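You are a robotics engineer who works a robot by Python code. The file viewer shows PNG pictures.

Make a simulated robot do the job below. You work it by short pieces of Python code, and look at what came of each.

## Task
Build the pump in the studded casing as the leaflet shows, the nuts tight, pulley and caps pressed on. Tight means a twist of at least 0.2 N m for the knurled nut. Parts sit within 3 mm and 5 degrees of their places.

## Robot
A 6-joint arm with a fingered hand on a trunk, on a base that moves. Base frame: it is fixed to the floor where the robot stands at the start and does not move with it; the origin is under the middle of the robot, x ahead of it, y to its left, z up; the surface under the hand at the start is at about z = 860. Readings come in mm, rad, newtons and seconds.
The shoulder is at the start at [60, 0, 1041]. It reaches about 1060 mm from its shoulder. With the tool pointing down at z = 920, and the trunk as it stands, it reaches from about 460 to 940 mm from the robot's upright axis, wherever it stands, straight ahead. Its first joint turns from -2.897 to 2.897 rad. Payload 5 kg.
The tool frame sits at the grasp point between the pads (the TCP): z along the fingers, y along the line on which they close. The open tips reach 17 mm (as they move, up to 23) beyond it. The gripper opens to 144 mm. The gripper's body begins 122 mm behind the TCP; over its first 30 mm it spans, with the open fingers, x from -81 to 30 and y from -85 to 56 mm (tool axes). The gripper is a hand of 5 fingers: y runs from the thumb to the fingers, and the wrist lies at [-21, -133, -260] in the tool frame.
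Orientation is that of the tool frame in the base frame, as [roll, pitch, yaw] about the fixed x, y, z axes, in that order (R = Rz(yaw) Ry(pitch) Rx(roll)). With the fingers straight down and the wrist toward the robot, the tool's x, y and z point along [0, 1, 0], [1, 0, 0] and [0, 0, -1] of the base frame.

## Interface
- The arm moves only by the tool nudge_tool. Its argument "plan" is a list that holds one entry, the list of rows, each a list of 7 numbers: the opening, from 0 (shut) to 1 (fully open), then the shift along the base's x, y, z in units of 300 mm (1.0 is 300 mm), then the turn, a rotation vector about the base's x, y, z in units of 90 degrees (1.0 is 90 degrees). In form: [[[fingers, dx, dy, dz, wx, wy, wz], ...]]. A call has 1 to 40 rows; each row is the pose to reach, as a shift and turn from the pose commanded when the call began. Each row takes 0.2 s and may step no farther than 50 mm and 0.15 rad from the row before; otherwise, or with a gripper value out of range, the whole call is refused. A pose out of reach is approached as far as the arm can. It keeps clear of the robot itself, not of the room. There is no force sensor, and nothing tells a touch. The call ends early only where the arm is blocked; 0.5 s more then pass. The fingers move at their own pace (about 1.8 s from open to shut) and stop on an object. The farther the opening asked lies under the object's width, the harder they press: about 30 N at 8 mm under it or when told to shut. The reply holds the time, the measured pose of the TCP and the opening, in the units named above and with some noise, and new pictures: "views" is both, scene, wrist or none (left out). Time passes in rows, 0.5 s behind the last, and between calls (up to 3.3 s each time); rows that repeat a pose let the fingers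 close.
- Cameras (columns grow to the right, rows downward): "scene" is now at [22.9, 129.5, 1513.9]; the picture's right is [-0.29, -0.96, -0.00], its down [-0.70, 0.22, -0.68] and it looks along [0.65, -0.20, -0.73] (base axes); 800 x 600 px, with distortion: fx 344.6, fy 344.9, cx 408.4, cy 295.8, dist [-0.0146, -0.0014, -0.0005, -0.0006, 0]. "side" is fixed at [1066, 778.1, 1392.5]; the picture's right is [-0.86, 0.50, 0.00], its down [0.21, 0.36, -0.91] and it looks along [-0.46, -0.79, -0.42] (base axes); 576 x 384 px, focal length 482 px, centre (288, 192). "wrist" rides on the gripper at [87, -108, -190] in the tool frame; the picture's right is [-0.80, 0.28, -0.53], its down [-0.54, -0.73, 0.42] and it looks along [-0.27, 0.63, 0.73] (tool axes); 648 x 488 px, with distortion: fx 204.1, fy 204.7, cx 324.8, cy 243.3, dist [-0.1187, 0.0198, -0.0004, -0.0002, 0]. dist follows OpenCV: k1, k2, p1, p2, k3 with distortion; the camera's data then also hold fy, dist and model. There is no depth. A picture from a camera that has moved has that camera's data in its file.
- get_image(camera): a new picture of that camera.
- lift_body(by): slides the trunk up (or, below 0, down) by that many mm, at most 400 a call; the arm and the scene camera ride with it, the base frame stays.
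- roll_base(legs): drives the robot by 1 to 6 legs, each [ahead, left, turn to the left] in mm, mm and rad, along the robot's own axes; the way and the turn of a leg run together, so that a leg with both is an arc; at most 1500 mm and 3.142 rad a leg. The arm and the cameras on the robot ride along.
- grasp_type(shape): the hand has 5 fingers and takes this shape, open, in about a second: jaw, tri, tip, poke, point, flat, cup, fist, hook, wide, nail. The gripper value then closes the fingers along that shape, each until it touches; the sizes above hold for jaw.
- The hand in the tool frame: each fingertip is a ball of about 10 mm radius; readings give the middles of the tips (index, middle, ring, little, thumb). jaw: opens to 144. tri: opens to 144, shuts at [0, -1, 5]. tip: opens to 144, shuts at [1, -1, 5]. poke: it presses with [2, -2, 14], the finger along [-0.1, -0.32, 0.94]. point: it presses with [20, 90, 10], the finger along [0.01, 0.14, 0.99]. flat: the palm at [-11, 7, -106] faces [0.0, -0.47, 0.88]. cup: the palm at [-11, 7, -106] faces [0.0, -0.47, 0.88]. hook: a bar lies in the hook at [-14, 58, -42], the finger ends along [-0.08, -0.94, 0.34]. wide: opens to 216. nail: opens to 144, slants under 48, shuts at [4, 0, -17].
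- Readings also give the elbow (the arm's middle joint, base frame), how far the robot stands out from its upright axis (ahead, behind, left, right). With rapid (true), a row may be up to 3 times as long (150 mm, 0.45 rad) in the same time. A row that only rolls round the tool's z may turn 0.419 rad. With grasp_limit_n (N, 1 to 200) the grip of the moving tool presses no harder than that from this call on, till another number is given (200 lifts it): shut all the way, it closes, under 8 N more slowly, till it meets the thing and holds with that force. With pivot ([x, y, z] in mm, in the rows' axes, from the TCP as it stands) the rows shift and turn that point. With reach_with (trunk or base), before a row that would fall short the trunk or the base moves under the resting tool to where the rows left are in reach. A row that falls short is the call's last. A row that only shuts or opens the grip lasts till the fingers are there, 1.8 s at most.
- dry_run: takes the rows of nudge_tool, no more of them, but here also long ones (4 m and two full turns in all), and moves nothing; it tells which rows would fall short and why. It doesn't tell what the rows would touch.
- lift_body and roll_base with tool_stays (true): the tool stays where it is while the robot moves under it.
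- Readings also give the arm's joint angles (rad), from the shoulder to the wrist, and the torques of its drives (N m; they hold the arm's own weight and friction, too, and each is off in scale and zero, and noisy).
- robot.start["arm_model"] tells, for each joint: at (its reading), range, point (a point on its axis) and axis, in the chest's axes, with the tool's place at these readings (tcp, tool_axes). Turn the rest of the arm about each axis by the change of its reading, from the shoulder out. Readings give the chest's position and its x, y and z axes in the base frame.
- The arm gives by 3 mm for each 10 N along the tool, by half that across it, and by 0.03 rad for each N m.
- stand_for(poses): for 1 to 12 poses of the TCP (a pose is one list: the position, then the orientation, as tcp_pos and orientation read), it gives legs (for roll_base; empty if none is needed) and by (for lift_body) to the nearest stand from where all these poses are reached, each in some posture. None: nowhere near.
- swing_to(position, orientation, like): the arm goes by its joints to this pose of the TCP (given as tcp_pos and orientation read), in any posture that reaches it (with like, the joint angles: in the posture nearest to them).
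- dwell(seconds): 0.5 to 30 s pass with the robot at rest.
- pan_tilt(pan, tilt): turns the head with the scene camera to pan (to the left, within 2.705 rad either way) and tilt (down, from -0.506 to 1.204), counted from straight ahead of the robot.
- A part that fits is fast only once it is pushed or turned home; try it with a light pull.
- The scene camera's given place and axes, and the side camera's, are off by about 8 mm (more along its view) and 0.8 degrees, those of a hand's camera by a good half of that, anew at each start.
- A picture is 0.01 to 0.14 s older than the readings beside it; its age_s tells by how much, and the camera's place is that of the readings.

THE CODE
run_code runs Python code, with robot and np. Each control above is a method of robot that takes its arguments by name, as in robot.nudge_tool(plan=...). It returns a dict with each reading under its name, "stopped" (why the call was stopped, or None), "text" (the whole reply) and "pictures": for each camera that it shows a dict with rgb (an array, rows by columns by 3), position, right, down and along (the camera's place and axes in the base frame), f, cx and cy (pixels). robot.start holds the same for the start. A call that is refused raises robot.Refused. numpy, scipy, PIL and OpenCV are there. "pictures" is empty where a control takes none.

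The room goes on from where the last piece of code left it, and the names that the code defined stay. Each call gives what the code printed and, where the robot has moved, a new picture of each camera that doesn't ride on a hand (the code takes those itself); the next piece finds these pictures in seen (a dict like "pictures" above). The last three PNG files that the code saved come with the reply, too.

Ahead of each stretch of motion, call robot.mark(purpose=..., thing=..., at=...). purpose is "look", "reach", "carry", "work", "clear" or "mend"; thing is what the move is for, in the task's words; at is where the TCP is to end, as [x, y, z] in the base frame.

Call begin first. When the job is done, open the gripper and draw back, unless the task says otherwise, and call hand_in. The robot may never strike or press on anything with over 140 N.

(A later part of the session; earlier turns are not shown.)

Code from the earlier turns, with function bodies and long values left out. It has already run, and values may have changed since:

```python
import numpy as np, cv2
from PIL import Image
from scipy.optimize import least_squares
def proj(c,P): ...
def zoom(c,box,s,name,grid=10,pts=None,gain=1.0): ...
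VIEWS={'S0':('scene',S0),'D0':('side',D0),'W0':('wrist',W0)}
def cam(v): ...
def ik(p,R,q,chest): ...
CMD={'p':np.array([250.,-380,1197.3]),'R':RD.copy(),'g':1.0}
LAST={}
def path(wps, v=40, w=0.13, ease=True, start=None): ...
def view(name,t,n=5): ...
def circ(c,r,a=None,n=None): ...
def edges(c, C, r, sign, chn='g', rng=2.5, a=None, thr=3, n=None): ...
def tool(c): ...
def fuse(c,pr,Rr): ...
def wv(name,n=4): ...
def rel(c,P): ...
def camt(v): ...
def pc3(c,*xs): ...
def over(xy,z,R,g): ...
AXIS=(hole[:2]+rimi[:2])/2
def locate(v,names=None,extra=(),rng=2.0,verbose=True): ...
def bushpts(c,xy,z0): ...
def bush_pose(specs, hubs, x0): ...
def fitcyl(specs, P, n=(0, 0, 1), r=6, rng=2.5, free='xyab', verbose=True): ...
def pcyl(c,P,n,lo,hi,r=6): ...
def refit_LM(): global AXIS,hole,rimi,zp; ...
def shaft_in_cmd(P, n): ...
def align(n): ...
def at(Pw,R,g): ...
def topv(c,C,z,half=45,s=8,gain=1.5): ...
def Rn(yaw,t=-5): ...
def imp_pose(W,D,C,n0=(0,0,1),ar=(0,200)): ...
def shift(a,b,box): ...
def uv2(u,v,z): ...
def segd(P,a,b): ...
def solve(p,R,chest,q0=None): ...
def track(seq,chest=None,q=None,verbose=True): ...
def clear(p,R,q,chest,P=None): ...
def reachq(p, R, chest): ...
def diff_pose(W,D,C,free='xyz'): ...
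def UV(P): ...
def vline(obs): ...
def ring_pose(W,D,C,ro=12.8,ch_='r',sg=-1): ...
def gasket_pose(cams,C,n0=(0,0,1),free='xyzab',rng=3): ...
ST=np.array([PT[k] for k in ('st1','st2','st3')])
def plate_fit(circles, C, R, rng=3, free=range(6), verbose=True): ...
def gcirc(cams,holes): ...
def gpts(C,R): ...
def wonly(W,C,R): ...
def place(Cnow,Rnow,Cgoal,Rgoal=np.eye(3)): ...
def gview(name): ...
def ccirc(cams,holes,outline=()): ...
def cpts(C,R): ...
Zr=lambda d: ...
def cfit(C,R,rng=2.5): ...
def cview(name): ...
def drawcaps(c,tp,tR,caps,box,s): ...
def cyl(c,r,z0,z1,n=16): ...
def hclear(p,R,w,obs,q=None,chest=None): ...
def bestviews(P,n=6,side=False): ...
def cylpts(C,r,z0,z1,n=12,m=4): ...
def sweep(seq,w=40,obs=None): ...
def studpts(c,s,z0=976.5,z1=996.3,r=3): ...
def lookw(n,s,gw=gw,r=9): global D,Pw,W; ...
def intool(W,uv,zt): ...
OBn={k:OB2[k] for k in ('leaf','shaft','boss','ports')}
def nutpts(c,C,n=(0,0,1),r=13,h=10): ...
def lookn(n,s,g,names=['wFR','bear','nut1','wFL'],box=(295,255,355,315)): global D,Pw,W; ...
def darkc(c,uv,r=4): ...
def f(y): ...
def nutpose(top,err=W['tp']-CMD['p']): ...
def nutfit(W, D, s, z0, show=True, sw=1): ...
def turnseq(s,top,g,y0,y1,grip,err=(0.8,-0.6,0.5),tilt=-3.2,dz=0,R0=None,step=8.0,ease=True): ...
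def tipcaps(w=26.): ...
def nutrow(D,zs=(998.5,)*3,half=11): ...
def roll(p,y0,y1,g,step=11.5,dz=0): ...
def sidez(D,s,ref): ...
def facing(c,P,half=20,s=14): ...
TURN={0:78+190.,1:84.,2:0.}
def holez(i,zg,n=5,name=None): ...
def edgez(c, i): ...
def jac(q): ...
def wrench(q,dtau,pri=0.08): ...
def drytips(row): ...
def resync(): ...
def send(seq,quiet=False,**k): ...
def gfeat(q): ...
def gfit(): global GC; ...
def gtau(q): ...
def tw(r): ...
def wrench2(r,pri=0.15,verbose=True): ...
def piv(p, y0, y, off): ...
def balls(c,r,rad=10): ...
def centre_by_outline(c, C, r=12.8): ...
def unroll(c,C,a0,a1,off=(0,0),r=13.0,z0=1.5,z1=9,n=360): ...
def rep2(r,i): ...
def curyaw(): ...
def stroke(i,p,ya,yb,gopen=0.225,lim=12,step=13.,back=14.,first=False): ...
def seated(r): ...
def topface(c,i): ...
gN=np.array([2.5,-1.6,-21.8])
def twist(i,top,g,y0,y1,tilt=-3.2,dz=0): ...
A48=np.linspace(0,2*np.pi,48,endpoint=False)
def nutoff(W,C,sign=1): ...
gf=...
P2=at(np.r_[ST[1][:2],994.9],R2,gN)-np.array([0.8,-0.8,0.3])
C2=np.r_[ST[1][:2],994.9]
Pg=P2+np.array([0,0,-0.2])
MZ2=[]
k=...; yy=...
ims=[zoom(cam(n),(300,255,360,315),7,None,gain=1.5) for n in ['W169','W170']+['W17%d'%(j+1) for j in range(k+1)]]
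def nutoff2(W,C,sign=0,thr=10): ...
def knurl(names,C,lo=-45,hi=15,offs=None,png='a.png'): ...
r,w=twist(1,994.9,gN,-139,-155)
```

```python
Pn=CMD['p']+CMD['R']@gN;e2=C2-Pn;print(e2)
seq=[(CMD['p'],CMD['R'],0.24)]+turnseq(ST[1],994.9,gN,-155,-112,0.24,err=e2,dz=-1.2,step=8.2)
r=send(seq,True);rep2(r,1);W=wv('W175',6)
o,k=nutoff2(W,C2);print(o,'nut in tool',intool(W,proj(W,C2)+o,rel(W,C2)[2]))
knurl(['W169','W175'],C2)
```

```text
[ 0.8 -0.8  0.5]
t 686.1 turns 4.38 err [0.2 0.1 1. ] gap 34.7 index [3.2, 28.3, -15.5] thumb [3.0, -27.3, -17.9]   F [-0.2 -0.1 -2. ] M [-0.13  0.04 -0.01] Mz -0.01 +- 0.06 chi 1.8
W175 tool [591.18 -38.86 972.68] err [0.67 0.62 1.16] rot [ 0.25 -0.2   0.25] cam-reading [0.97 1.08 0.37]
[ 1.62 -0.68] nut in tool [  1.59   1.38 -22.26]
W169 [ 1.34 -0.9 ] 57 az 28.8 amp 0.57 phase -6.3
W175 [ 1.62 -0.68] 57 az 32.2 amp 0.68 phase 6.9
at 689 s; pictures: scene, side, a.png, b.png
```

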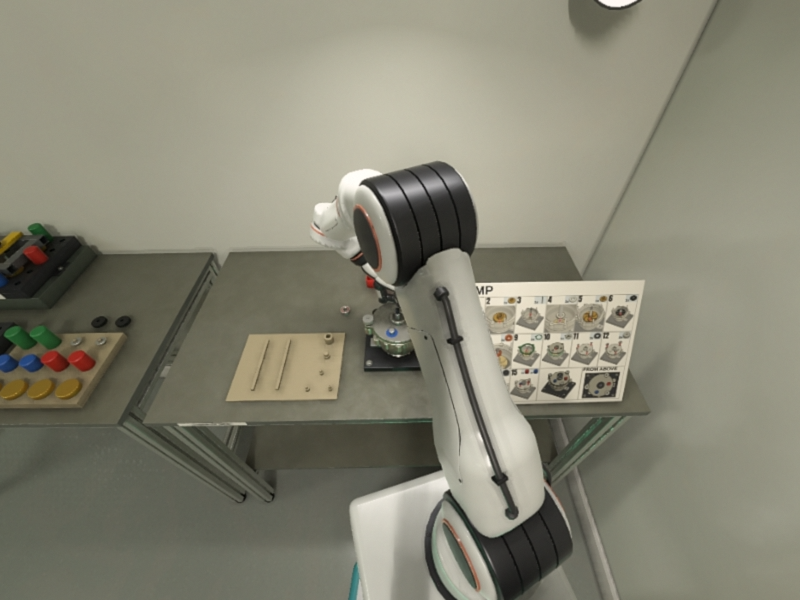

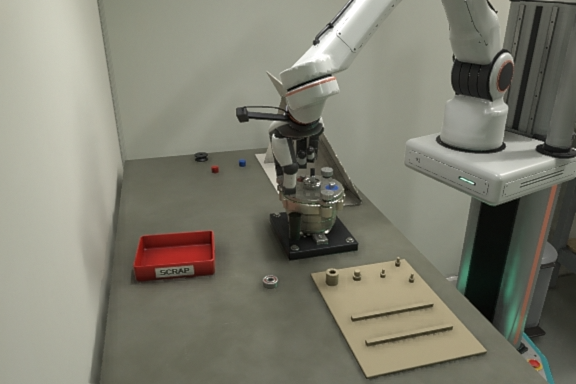

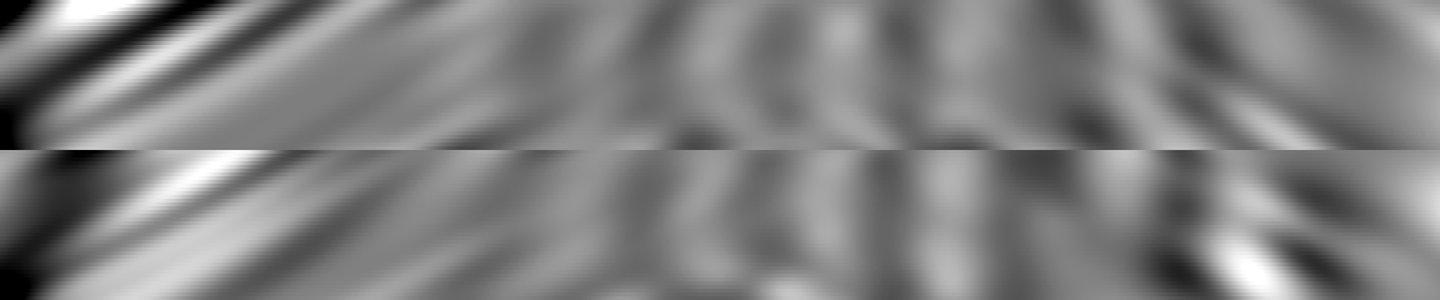

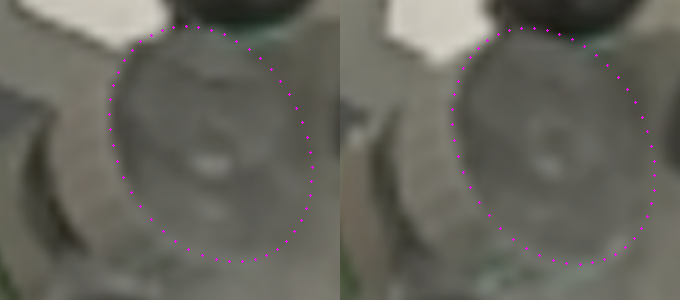

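```python
gN2=gN+np.array([0,0,-1.2])
r=send([(CMD['p'],CMD['R'],0.0)]*2,True,grasp_limit_n=24);rep2(r,1)
wv('W176',4);names=['W175','W176']
yy=-112
for k in range(3):
    r,w=twist(1,994.9,gN2,yy,yy-8);yy-=8;names.append('W%d'%(177+k));wv(names[-1],4)
    if w[5]<-0.33 or np.linalg.norm(w[:2])>9: break
knurl(names,C2)
```

```text
t 694.7 turns 4.38 err [ 0.3 -0.2 -1. ] gap 14.4 index [3.9, 15.4, -16.9] thumb [2.7, -18.6, -19.1]   F [0.9 1.8 0.7] M [-0.02  0.02 -0.03] Mz -0.03 +- 0.06 chi 2.0
W176 tool [590.76 -39.39 971.35] err [ 0.25  0.09 -0.18] rot [ 0.12 -0.13  0.26] cam-reading [-0.07  0.62  1.69]
t 695.6 turns 4.38 err [ 0.7 -0.2 -0.9] gap 12.7 index [5.2, 16.0, -15.4] thumb [1.8, -19.3, -18.9]   F [-0.1  1.2  0.3] M [ 0.02 -0.01 -0.16] Mz -0.16 +- 0.06 chi 1.3
[-0.64, -27.25, -0.19, -12.63, -1.26, 1.05, 0.07] 1.932 yaw lag [-0.07 -0.03  0.26]
W177 tool [590.8  -39.16 970.93] err [ 0.5  -0.17 -0.6 ] rot [-0.05 -0.03  0.24] cam-reading [-0.4   0.09  0.65]
t 696.3 turns 4.38 err [ 1.7 -0.   2. ] gap 13.1 index [5.7, 14.8, -16.4] thumb [1.8, -19.3, -18.9]   F [-1.2  3.5 -5.5] M [ 0.08 -0.03  0.08] Mz 0.08 +- 0.06 chi 1.7
[-1.89, -25.01, -0.06, -10.74, 0.09, 1.02, -0.35] 1.958 yaw lag [-0.2  -0.28  0.24]
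W178 tool [591.88 -38.49 973.43] err [ 1.72 -0.02  1.91] rot [-0.22 -0.24  0.21] cam-reading [-0.03  0.01 -0.13]
t 697.2 turns 4.38 err [ 3.9 -3.4  2.5] gap 11.6 index [7.3, 12.8, -16.3] thumb [4.1, -18.7, -18.7]   F [-6.9  7.4 -1.7] M [-0.01 -0.01 -0.1 ] Mz -0.10 +- 0.06 chi 0.9
[-4.04, -27.01, 0.12, -9.05, 1.39, 2.96, -0.43] 1.979 yaw lag [-0.03 -0.05  0.22]
W179 tool [594.07 -40.87 973.36] err [ 3.98 -2.93  1.84] rot [ 0.  -0.1  0.2] cam-reading [ 0.15  0.85 -1.27]
W175 [ 1.62 -0.68] 57 az 32.2 amp 0.68 phase 6.9
W176 [-0.42 -0.2 ] 56 az 32.2 amp 0.77 phase -0.8
W177 [0.75 0.06] 62 az 24.1 amp 0.96 phase 6.4
W178 [0.01 0.54] 58 az 16.3 amp 0.94 phase -1.2
W179 [-0.82  0.22] 64 az 6.8 amp 0.72 phase 4.1
at 697 s; pictures: scene, side, a.png, b.png
```

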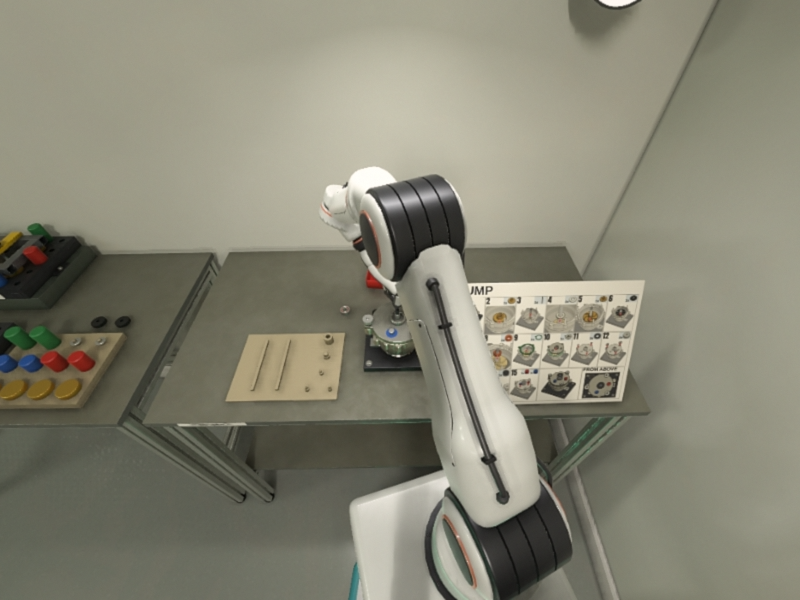

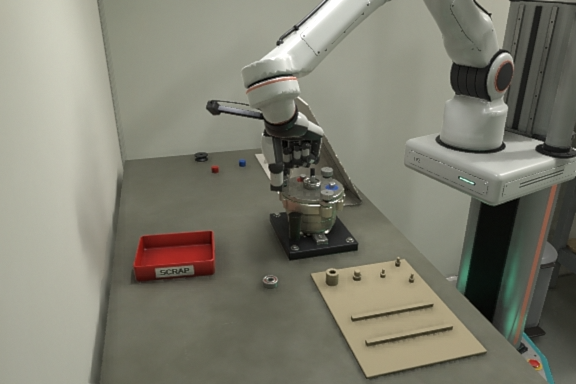

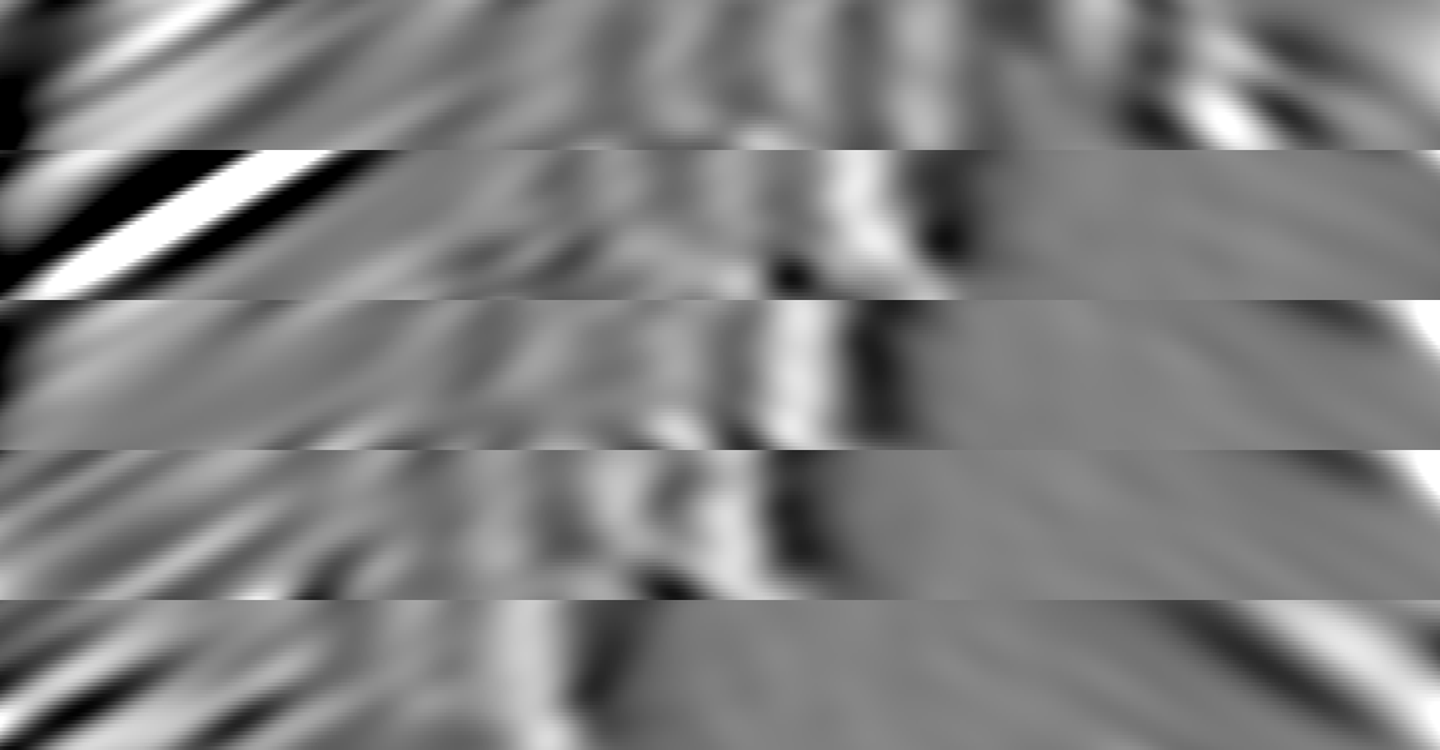

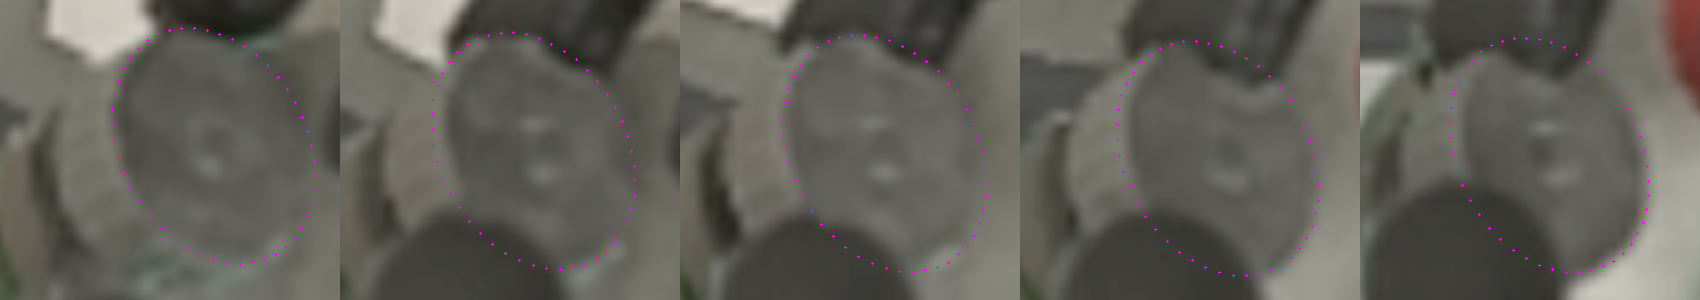

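```python
def nutoff2(W,C,sign=1,thr=5):
    o=np.zeros(2)
    for rng in (2.4,1.2):
        W2=dict(W);W2['cx']=W['cx']+o[0];W2['cy']=W['cy']+o[1]
        a,p,N=edges(W2,C,13,sign,'g',rng,thr=thr)
        f=lambda o:((proj(W,circ(C,13,a))+o-p)*N).sum(1)
        o=least_squares(f,o,loss='cauchy',f_scale=.3).x
    return o,len(a)
knurl(['W169','W170','W171','W172','W173','W174','W175','W176','W177','W178','W179'],C2,lo=-45,hi=5)
im=np.array(Image.open('b.png'));Image.fromarray(np.vstack([im[:,:340*4],im[:,340*4:340*8],np.hstack([im[:,340*8:],0*im[:,:340]])])).save('b.png')
```

```text
W169 [ 1.34 -1.5 ] 56 az 28.8 amp 0.51 phase -4.0
W170 [ 1.44 -1.9 ] 36 az 28.8 amp 0.57 phase -2.4
W171 [ 1.03 -1.3 ] 52 az 21.3 amp 0.89 phase 6.3
W172 [ 0.88 -0.61] 53 az 13.2 amp 0.64 phase -0.1
W173 [-0.03 -0.07] 52 az 5.4 amp 0.62 phase 4.0
W174 [-0.27 -0.48] 48 az -11.0 amp 1.09 phase -7.2
W175 [ 1.59 -1.14] 60 az 32.2 amp 0.62 phase -6.3
W176 [ 1.03 -0.61] 60 az 32.2 amp 0.72 phase -3.2
W177 [ 0.65 -1.33] 59 az 24.1 amp 0.49 phase -3.2
W178 [0.77 0.8 ] 59 az 16.3 amp 0.85 phase -3.9
W179 [-0.79  0.3 ] 52 az 6.8 amp 0.83 phase 3.2
at 697 s; pictures: a.png, b.png
```

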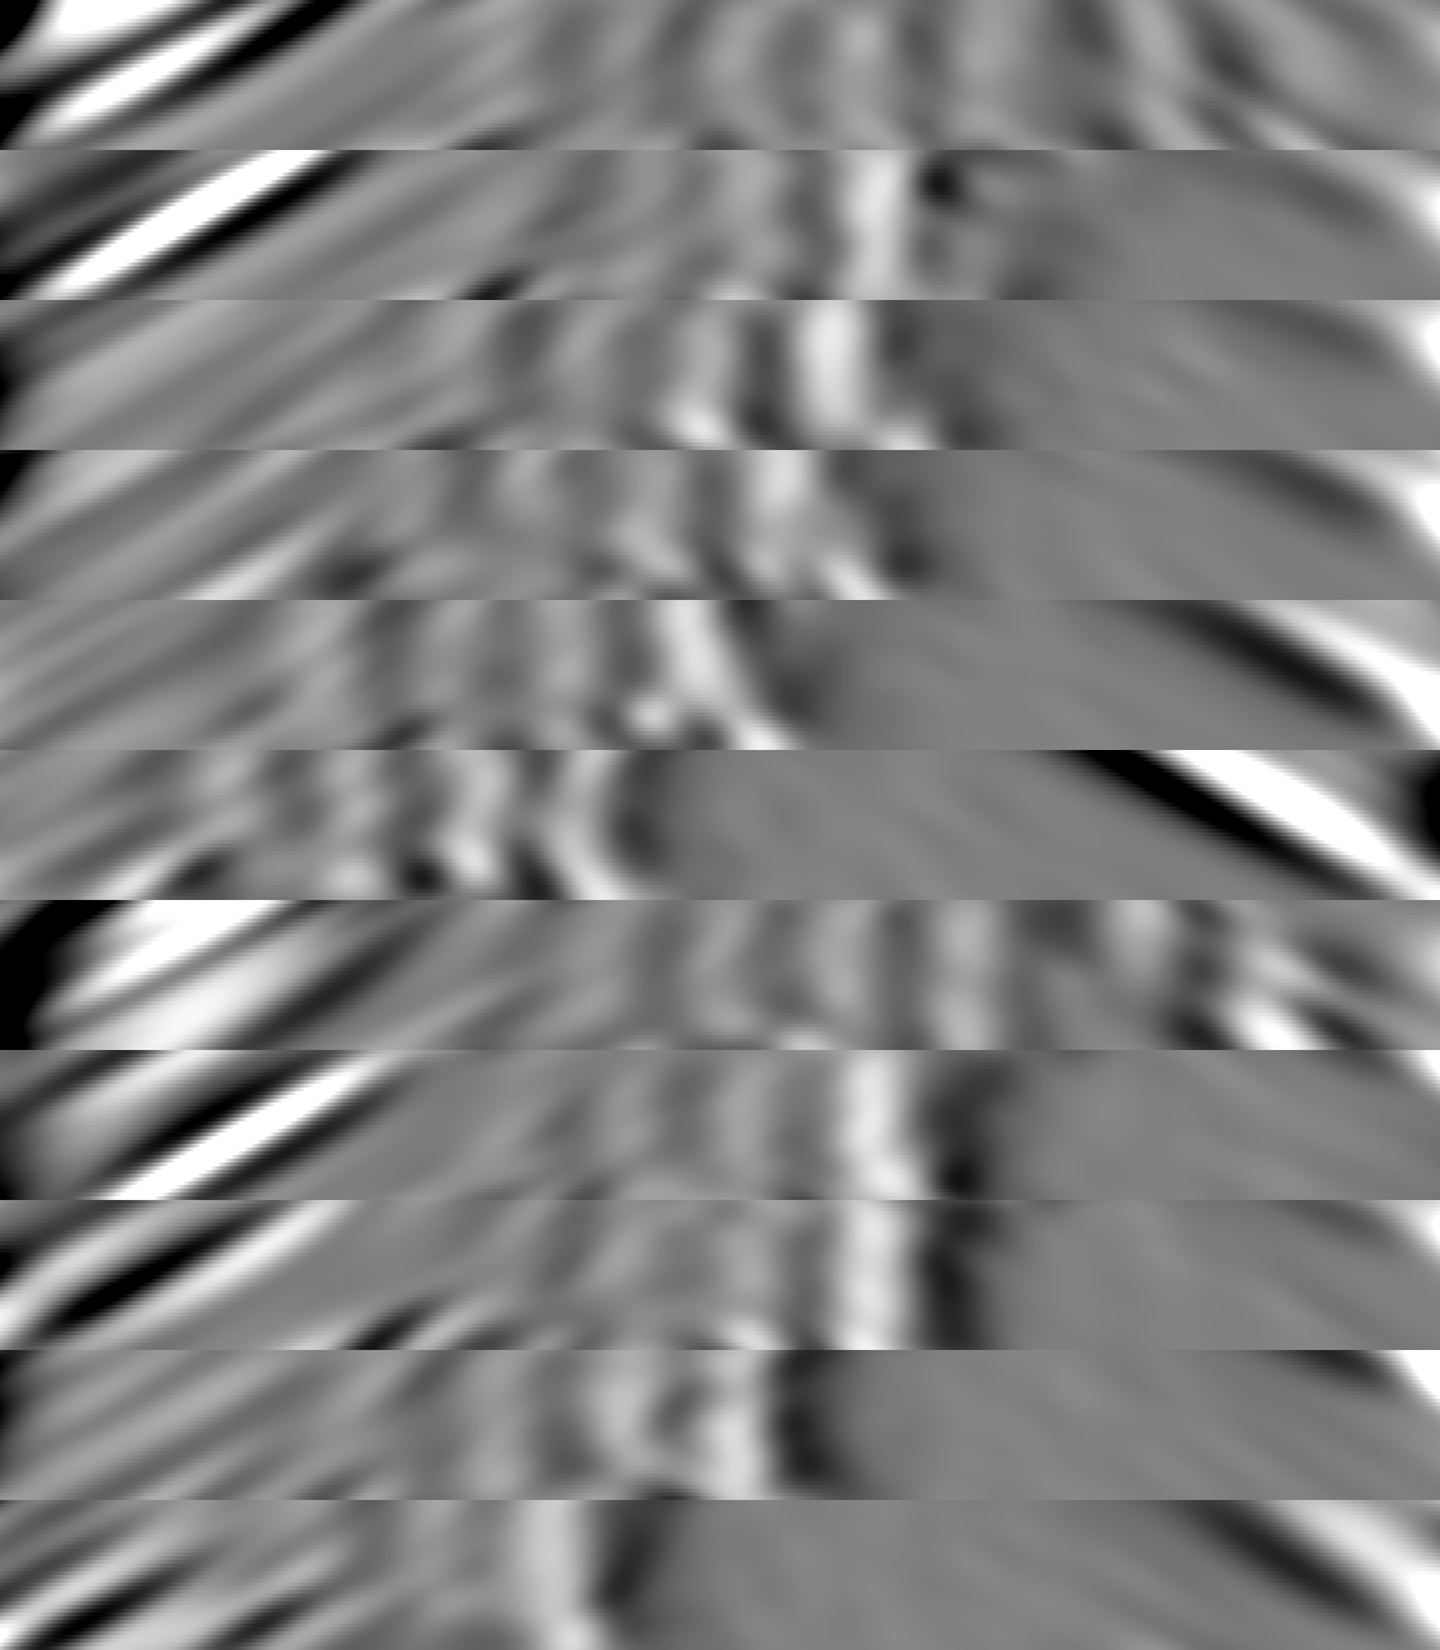

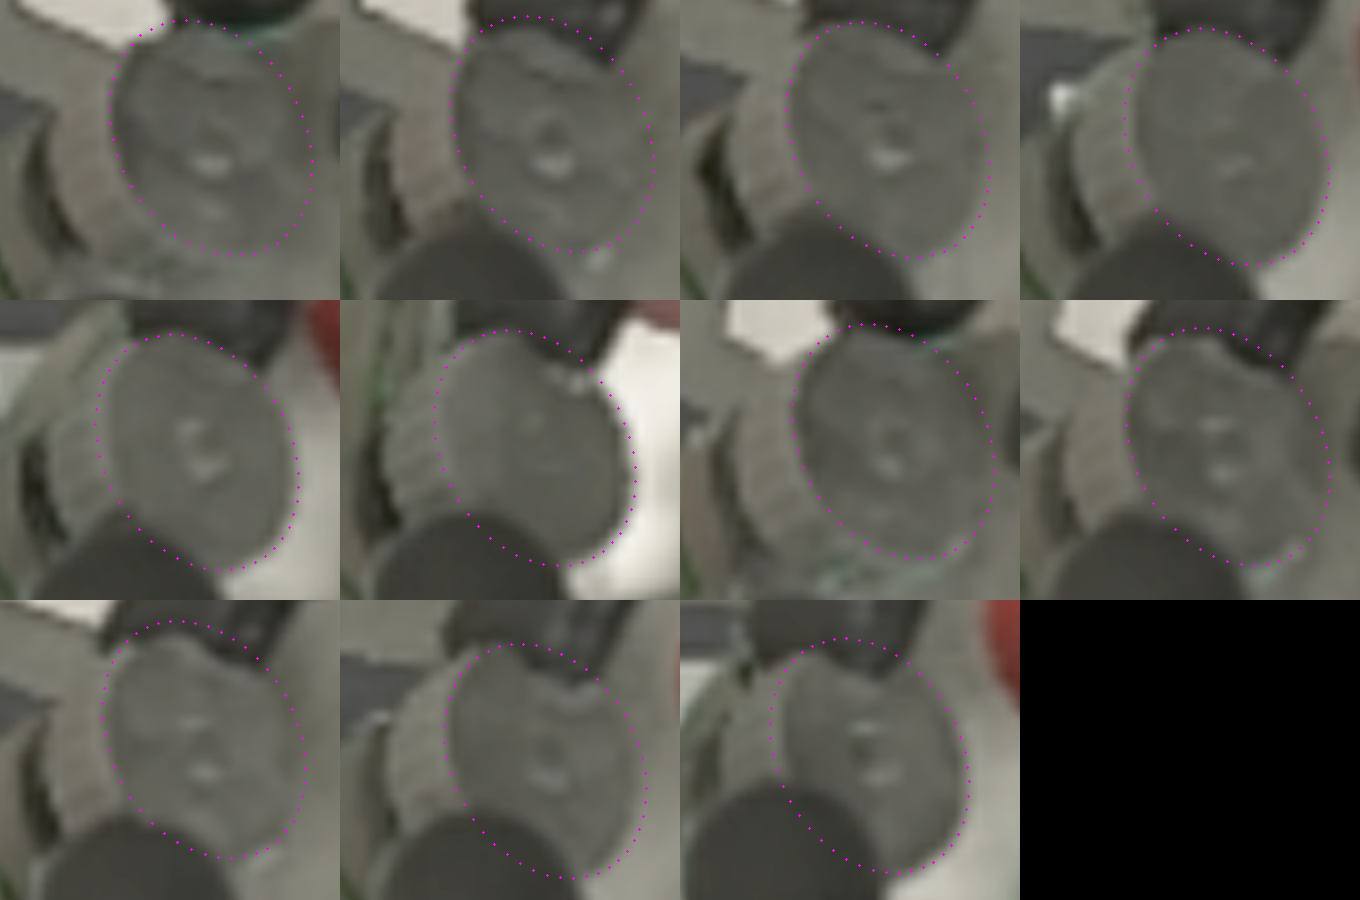

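```python
R0=CMD['R'];p0=CMD['p'].copy()
e2=np.array([0.3,-0.3,0.5])
seq=[(CMD['p'],CMD['R'],0.25)]+turnseq(ST[1],994.9,gN,-136,-92,0.25,err=e2,step=8.2)
sweep(seq,36,OBn)
r=send(seq,True);rep2(r,1);W=wv('W180',6)
r=send([(CMD['p'],CMD['R'],0.0)]*2,True,grasp_limit_n=22);rep2(r,1);wv('W181',4);names=['W180','W181']
yy=-92
for k in range(2):
    r,w=twist(1,994.9,gN,yy,yy-22.5);yy-=22.5;names.append('W%d'%(182+k));wv(names[-1],4)
    if w[5]<-0.33 or np.linalg.norm(w[:2])>9: break
knurl(names,C2,lo=-45,hi=5)
```

```text
8 rows {'leaf': (39, 7), 'shaft': (15, 0), 'boss': (23, 7), 'ports': (20, 0)} q [-0.2   0.46  0.    1.84 -1.14  1.37  1.85] step 0.1
t 699.9 turns 4.38 err [-0.3  0.1  0.1] gap 37.2 index [3.5, 28.6, -16.2] thumb [2.8, -29.9, -17.7]   F [ 0.3 -0.1 -0.4] M [-0.06 -0.01 -0.02] Mz -0.02 +- 0.06 chi 1.8
W180 tool [592.85 -40.5  973.07] err [1.06 0.53 0.35] rot [0.27 0.06 0.25] cam-reading [2.69 0.8  0.55]
t 701.6 turns 4.38 err [-0.6 -0.3 -0.2] gap 18.0 index [5.5, 17.3, -15.7] thumb [2.8, -23.1, -18.2]   F [0.8 1.  0.7] M [-0.01 -0.01 -0.02] Mz -0.02 +- 0.06 chi 1.2
W181 tool [591.56 -40.99 972.69] err [-0.23  0.04 -0.04] rot [ 0.25 -0.01  0.16] cam-reading [0.71 0.62 0.37]
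t 702.8 turns 4.38 err [ 0.5 -0.9  0.6] gap 14.0 index [5.1, 14.8, -16.9] thumb [1.2, -18.9, -19.0]   F [-0.9 -0.2 -1.7] M [-0.02  0.01 -0.07] Mz -0.07 +- 0.06 chi 1.4
[-0.13, -25.28, 0.11, -11.7, -1.48, 1.02, 0.0] 1.911 yaw lag [ 0.   -0.31  0.44]
W182 tool [592.34 -40.59 973.23] err [ 1.4  -0.76  0.5 ] rot [-0.03 -0.32  0.41] cam-reading [ 1.87  0.23 -0.14]
t 704.0 turns 4.38 err [ 1.  -1.9  0.9] gap 13.9 index [4.6, 13.9, -17.0] thumb [1.5, -20.0, -19.8]   F [-2.3  2.1 -1. ] M [ 0.    0.01 -0.15] Mz -0.15 +- 0.06 chi 1.8
[-1.05, -27.61, -0.19, -11.42, -0.39, 1.74, -0.06] 1.984 yaw lag [-0.19  0.12  0.13]
W183 tool [591.49 -40.29 973.37] err [ 0.87 -1.9   0.65] rot [-0.16  0.12  0.14] cam-reading [-0.23  0.02 -0.45]
W180 [0.73 0.59] 48 az 51.5 amp 1.10 phase -5.5
W181 [1.26 1.2 ] 36 az 51.8 amp 1.27 phase -6.1
W182 [ 0.94 -0.88] 59 az 29.3 amp 0.68 phase -1.6
W183 [-0.31 -0.81] 56 az 6.2 amp 0.87 phase 6.9
at 704 s; pictures: scene, side, a.png, b.png
```

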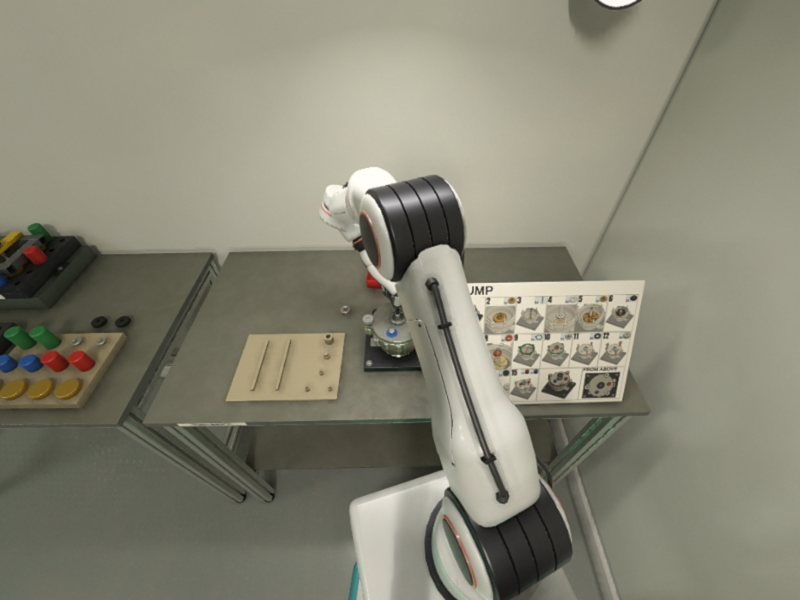

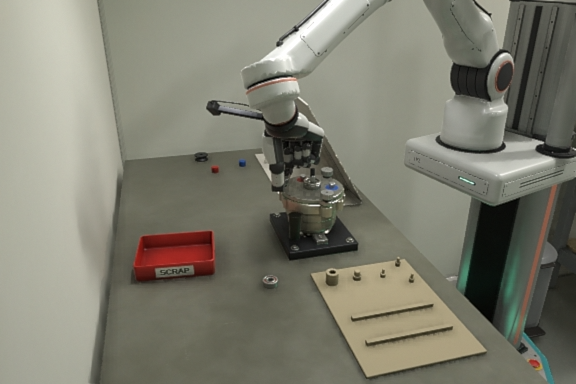

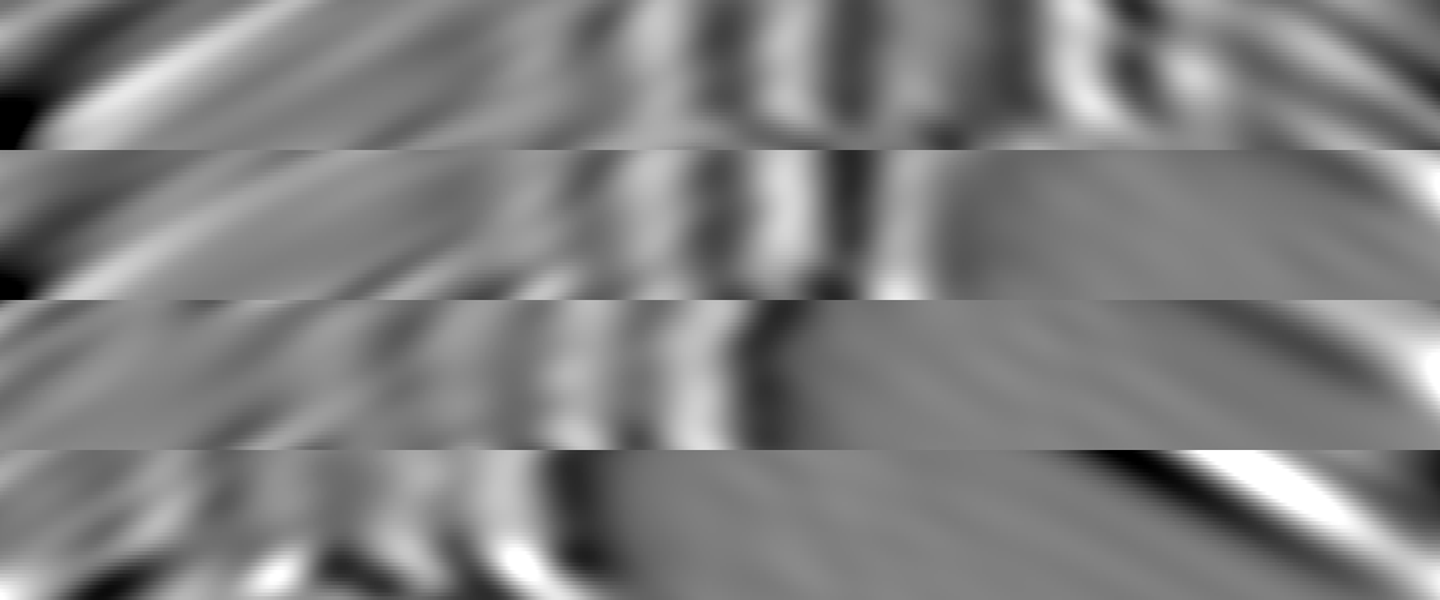

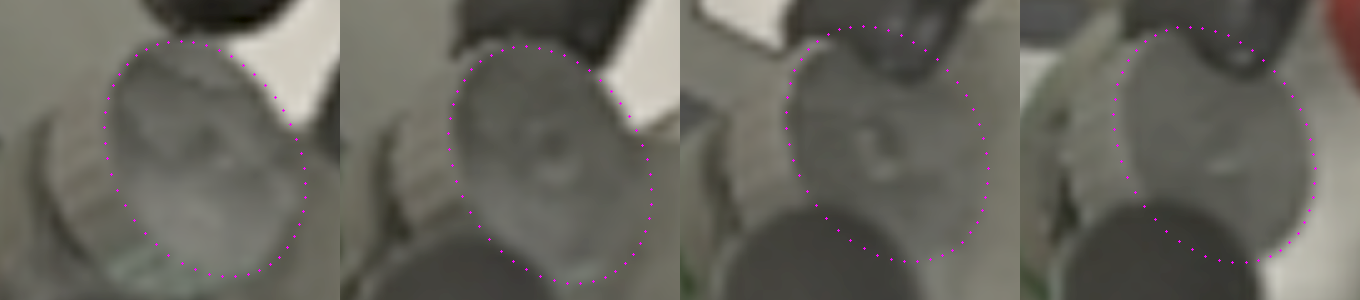

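```python
r,w=twist(1,994.9,gN,-137,-156);wv('W184',4)
knurl(['W183','W184'],C2,lo=-45,hi=5)
```

```text
t 705.0 turns 4.38 err [ 2.  -4.8 -0. ] gap 13.5 index [5.3, 13.0, -17.6] thumb [2.2, -19.9, -18.7]   F [-2.5  5.6 -0.4] M [ 0.01 -0.04 -0.27] Mz -0.27 +- 0.06 chi 0.8
[-2.8, -29.74, 0.15, -11.25, 1.09, 2.53, -0.1] 2.086 yaw lag [-0.23 -0.05  0.28]
W184 tool [593.45 -42.54 972.63] err [ 2.65 -5.38 -0.09] rot [-0.3  -0.02  0.35] cam-reading [ 1.29 -1.08 -0.14]
W183 [-0.31 -0.81] 56 az 6.2 amp 0.87 phase 6.9
W184 [-1.84 -0.54] 48 az -13.5 amp 0.94 phase 3.3
at 705 s; pictures: scene, side, a.png, b.png
```

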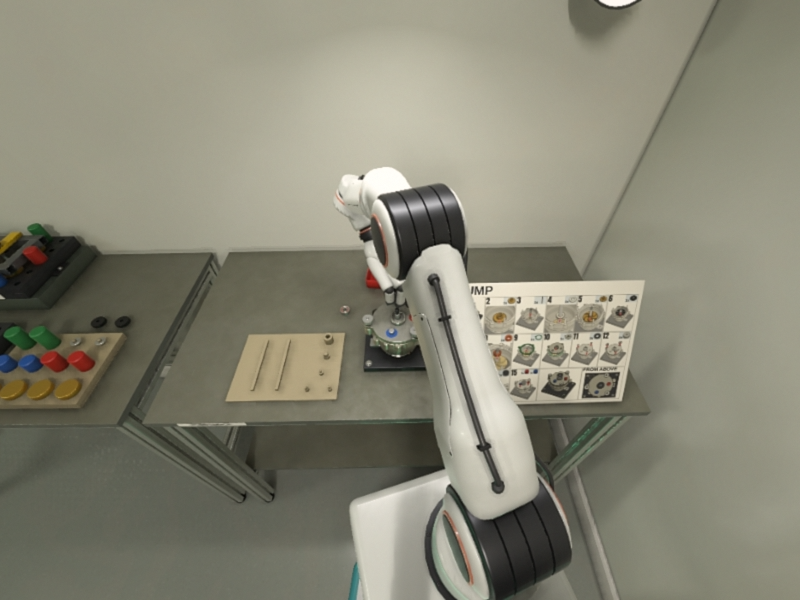

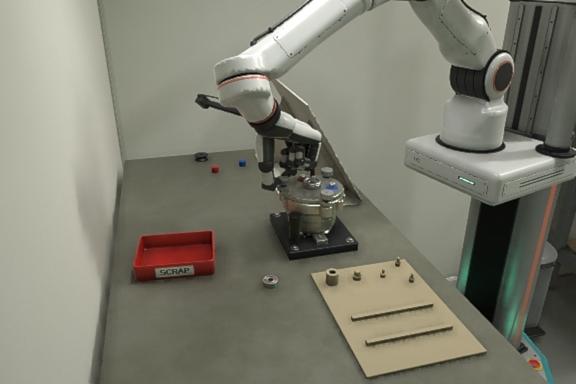

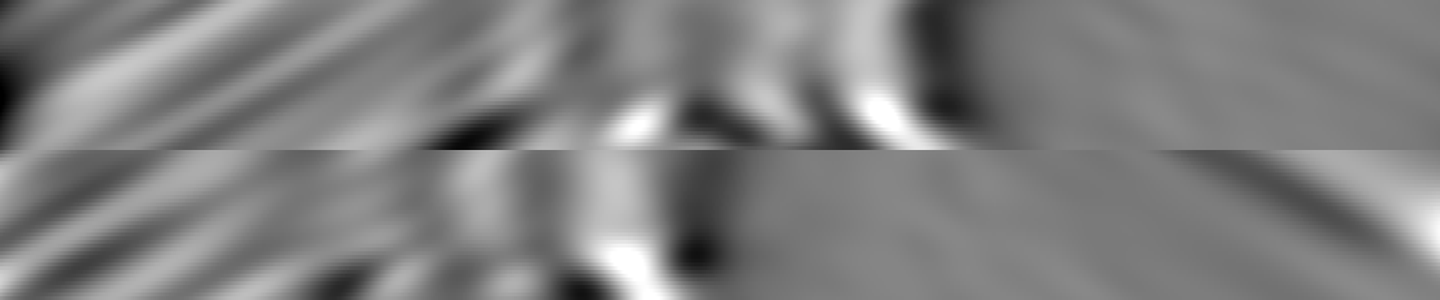

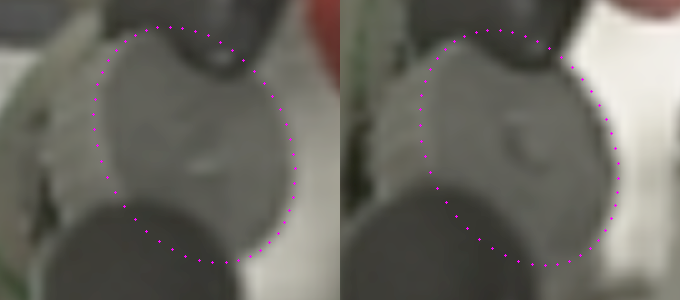

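```python
r=send([(CMD['p'],CMD['R'],0.25)],True);rep2(r,1);print(r['joint torques'])
W=wv('W185',6);D=view('D185','side',6)
knurl(['W184','W185'],C2,lo=-45,hi=5)
print([topface(D,i) for i in range(3)])
u=proj(D,np.r_[AXIS[:2],990]);zoom(D,(u[0]-45,u[1]-30,u[0]+45,u[1]+30),12,'c.png',gain=1.3)
```

```text
t 706.5 turns 4.38 err [ 1.7 -1.9  1.6] gap 37.5 index [3.2, 29.0, -16.6] thumb [2.6, -28.3, -18.1]   F [-1.5  3.  -4.6] M [-0.01 -0.03 -0.33] Mz -0.33 +- 0.06 chi 0.6
[-1.54, -27.88, -0.14, -10.42, 0.56, 1.81, 0.05]
W185 tool [593.01 -39.6  974.27] err [ 2.22 -2.43  1.55] rot [0.32 0.45 0.19] cam-reading [ 1.03 -0.99 -0.06]
W184 [-1.84 -0.54] 48 az -13.5 amp 0.94 phase 3.3
W185 [-0.7   0.69] 69 az -13.2 amp 0.49 phase 0.1
[(np.float64(189.18), np.float64(194.53), np.float64(994.5)), (np.float64(171.73), np.float64(179.18), np.float64(999.55)), (np.float64(167.03), np.float64(171.53), np.float64(994.95))]
at 706 s; pictures: scene, side, a.png, b.png, c.png
```

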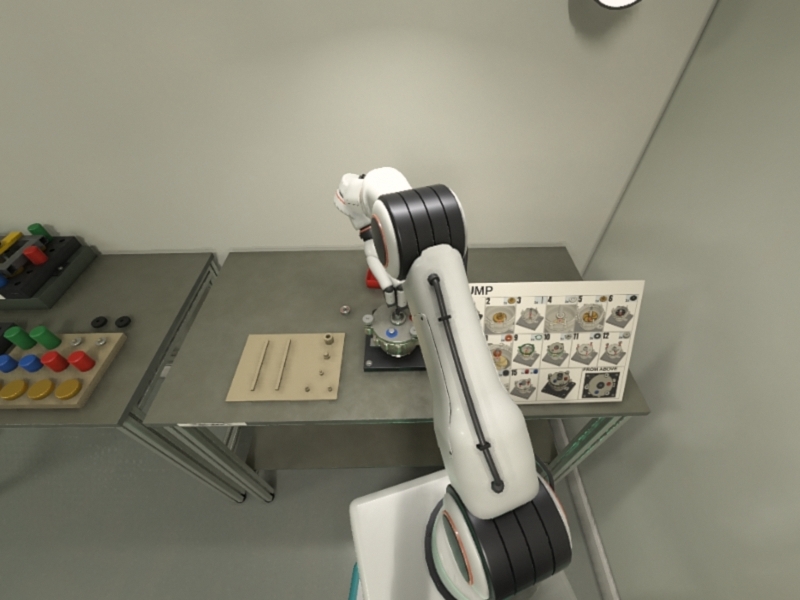

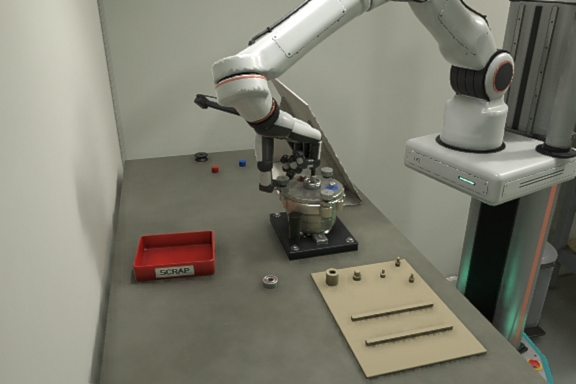

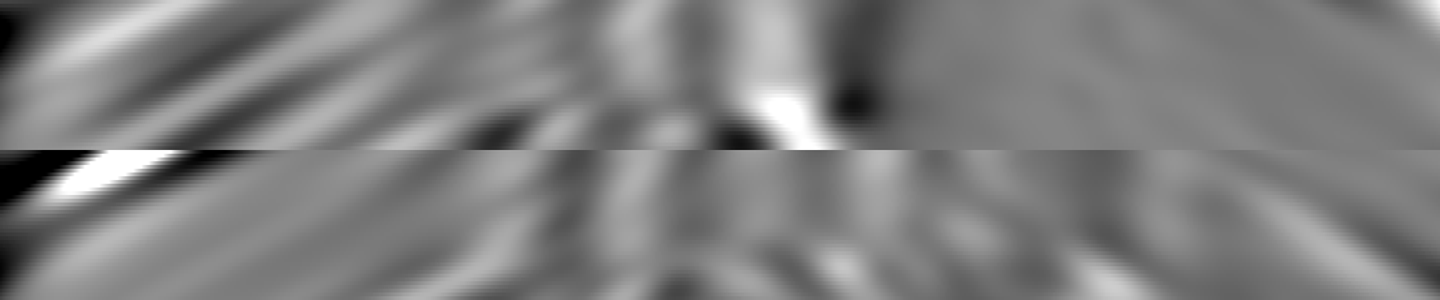

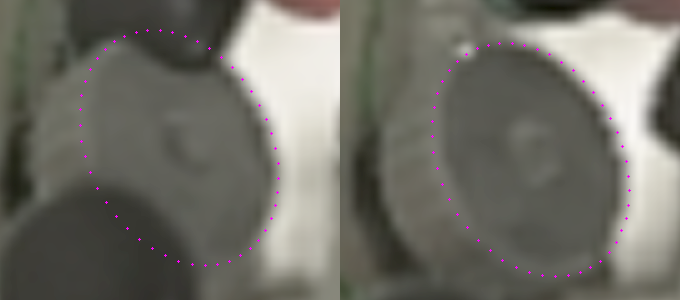

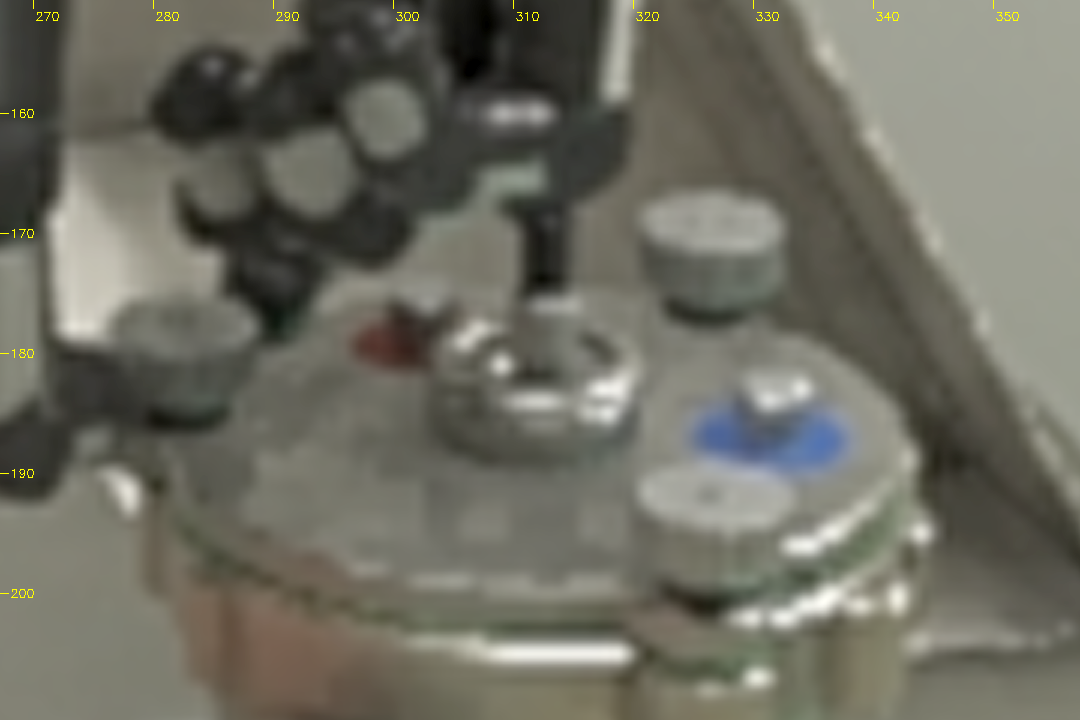

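```python
print(TURN)
for n in [k for k in VIEWS if k.startswith('D') and k[1:].isdigit() and int(k[1:])>=146]:
    try: print(n,[np.round(edgez(cam(n),i),1) for i in range(3)],[float(topface(cam(n),i)[2]) for i in range(3)])
    except Exception as e: print(n,e)
print(r['fingertips'])
```

```text
{0: 1804.0, 1: np.float64(1578.0), 2: 1560.0}
D146 [array([985.5,  19. ,  85. ]), array([983.6,  28. , 126. ]), array([986.2,  22. ,  81. ])] [997.65, 999.05, 989.15]
D149 [array([982.9,  18. ,  88. ]), array([987.,  15.,  83.]), array([986.3,  12. ,  87. ])] [988.25, 998.95, 997.65]
D150 [array([982.8,  15. ,  76. ]), array([987.1,  15. ,  86. ]), array([986.2,  22. ,  79. ])] [994.85, 998.9, 994.6]
D151 [array([982.,  31.,  60.]), array([987.2,  13. ,  82. ]), array([986.,  19.,  79.])] [997.5, 999.05, 996.75]
D155 [array([992.1,  35. ,  44. ]), array([987.3,  15. ,  80. ]), array([985.9,  21. ,  75. ])] [994.85, 999.05, 997.35]
D156 [array([982.8,  24. ,  94. ]), array([987.1,  15. ,  83. ]), array([986.8,  11. ,  76. ])] [994.2, 1000.3, 998.95]
D159 [array([983.,  17.,  92.]), array([983.7,  18. ,  67. ]), array([986.9,  22. ,  85. ])] [994.35, 998.8, 999.0]
D160 [array([982.8,  21. ,  92. ]), array([984.,  29.,  81.]), array([986.7,  19. ,  71. ])] [994.25, 995.05, 997.25]
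D163 [array([982.9,  15. ,  71. ]), array([984.,  28.,  80.]), array([986.2,  21. ,  52. ])] [995.65, 995.05, 995.8]
D185 [array([983.3,  25. ,  92. ]), array([983.6,  16. ,  55. ]), array([983.8,  29. ,  73. ])] [994.5, 999.55, 994.95]
[[3.2, 29.0, -16.6], [-12.8, -5.0, -68.2], [-35.1, -10.2, -73.8], [-52.5, -12.8, -87.4], [2.6, -28.3, -18.1]]
at 706 s; pictures: none, as the robot has not moved
```

```python
NV=[186]
def nv():
    NV[0]+=1;return 'W%d'%(NV[0]-1)
def nstroke(i,top,ya,ys,lim=20,err=(0.5,-0.4,0.4),g=gN,opened=False,tilt=-3.2,gop=0.245):
    y0=curyaw()
    if y0>90: y0-=360
    seq=([] if opened else [(CMD['p'],CMD['R'],gop)])+turnseq(ST[i],top,g,y0,ya,gop,err=err,step=8.3,tilt=tilt,R0=CMD['R'])
    seq+=[(seq[-1][0],seq[-1][1],0.0)]*2
    r=send(seq,True,grasp_limit_n=lim);rep2(r,i);names=[nv()];wv(names[0],4);yy=ya;stop=False
    for y in ys:
        r,w=twist(i,top,g,yy,y,tilt=tilt);TURN[i]+=yy-y;yy=y;names.append(nv());wv(names[-1],4)
        if w[5]<-0.25 or np.linalg.norm(w[:2])>6: stop=True;break
    return names,stop
print(curyaw());TURN[1]+=40+24+64
names,stop=nstroke(1,994.7,-88,[-110.5,-133,-145],opened=True)
knurl(names,C2,lo=-45,hi=5)
```

```text
-155.9459242154351
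t 710.5 turns 4.74 err [ 0.2 -0.7  0.3] gap 14.1 index [3.6, 14.7, -15.4] thumb [2.7, -19.4, -18.2]   F [-0.2  0.8  0.9] M [0.03 0.01 0.04] Mz 0.04 +- 0.06 chi 0.8
W186 tool [592.6  -41.81 972.37] err [ 0.82 -0.71 -0.26] rot [ 0.28  0.09 -0.05] cam-reading [ 1.2  -0.02 -1.07]
t 711.7 turns 4.74 err [ 1.9 -2.1  0.9] gap 12.9 index [5.2, 15.1, -15.9] thumb [-0.8, -19.9, -18.7]   F [-2.9  1.8  0.9] M [ 0.   -0.01 -0.21] Mz -0.21 +- 0.06 chi 1.0
[-0.92, -26.1, 0.2, -11.6, -1.0, 1.64, 0.0] 1.899 yaw lag [-0.05 -0.17  0.39]
W187 tool [592.93 -41.69 973.41] err [ 2.08 -1.73  0.79] rot [-0.12 -0.17  0.4 ] cam-reading [ 0.26  0.81 -0.17]
t 712.8 turns 4.80 err [-0.4 -1.  -0.6] gap 13.0 index [5.2, 15.1, -15.9] thumb [1.2, -20.5, -17.7]   F [-0.6  2.6  0.7] M [ 0.07 -0.04 -0.19] Mz -0.19 +- 0.06 chi 2.1
[-1.09, -28.72, 0.04, -12.68, -0.54, 1.43, 0.0] 1.972 yaw lag [-0.19 -0.06  0.2 ]
W188 tool [591.14 -40.6  972.13] err [ 0.71 -2.05 -0.49] rot [-0.17 -0.01  0.15] cam-reading [ 2.29 -2.01  0.26]
t 713.6 turns 4.86 err [-0.1 -1.4  1.4] gap 13.8 index [3.4, 15.4, -16.3] thumb [0.6, -20.8, -18.6]   F [ 1.9  2.5 -0.2] M [-0.01  0.   -0.26] Mz -0.26 +- 0.06 chi 0.9
[-1.43, -29.61, -0.07, -13.28, -0.47, 1.1, 0.1] 2.032 yaw lag [-0.32 -0.24  0.45]
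W189 tool [591.46 -39.5  973.05] err [ 1.02 -1.73  0.42] rot [-0.38 -0.2   0.43] cam-reading [ 2.32 -0.6  -1.9 ]
W186 [0.98 0.86] 42 az 55.0 amp 1.50 phase -1.3
W187 [ 1.07 -1.23] 48 az 32.9 amp 0.86 phase -7.1
W188 [ 0.04 -0.91] 61 az 10.2 amp 0.76 phase 0.9
W189 [-0.08 -0.84] 51 az -1.1 amp 0.65 phase 7.0
at 714 s; pictures: scene, side, a.png, b.png
```

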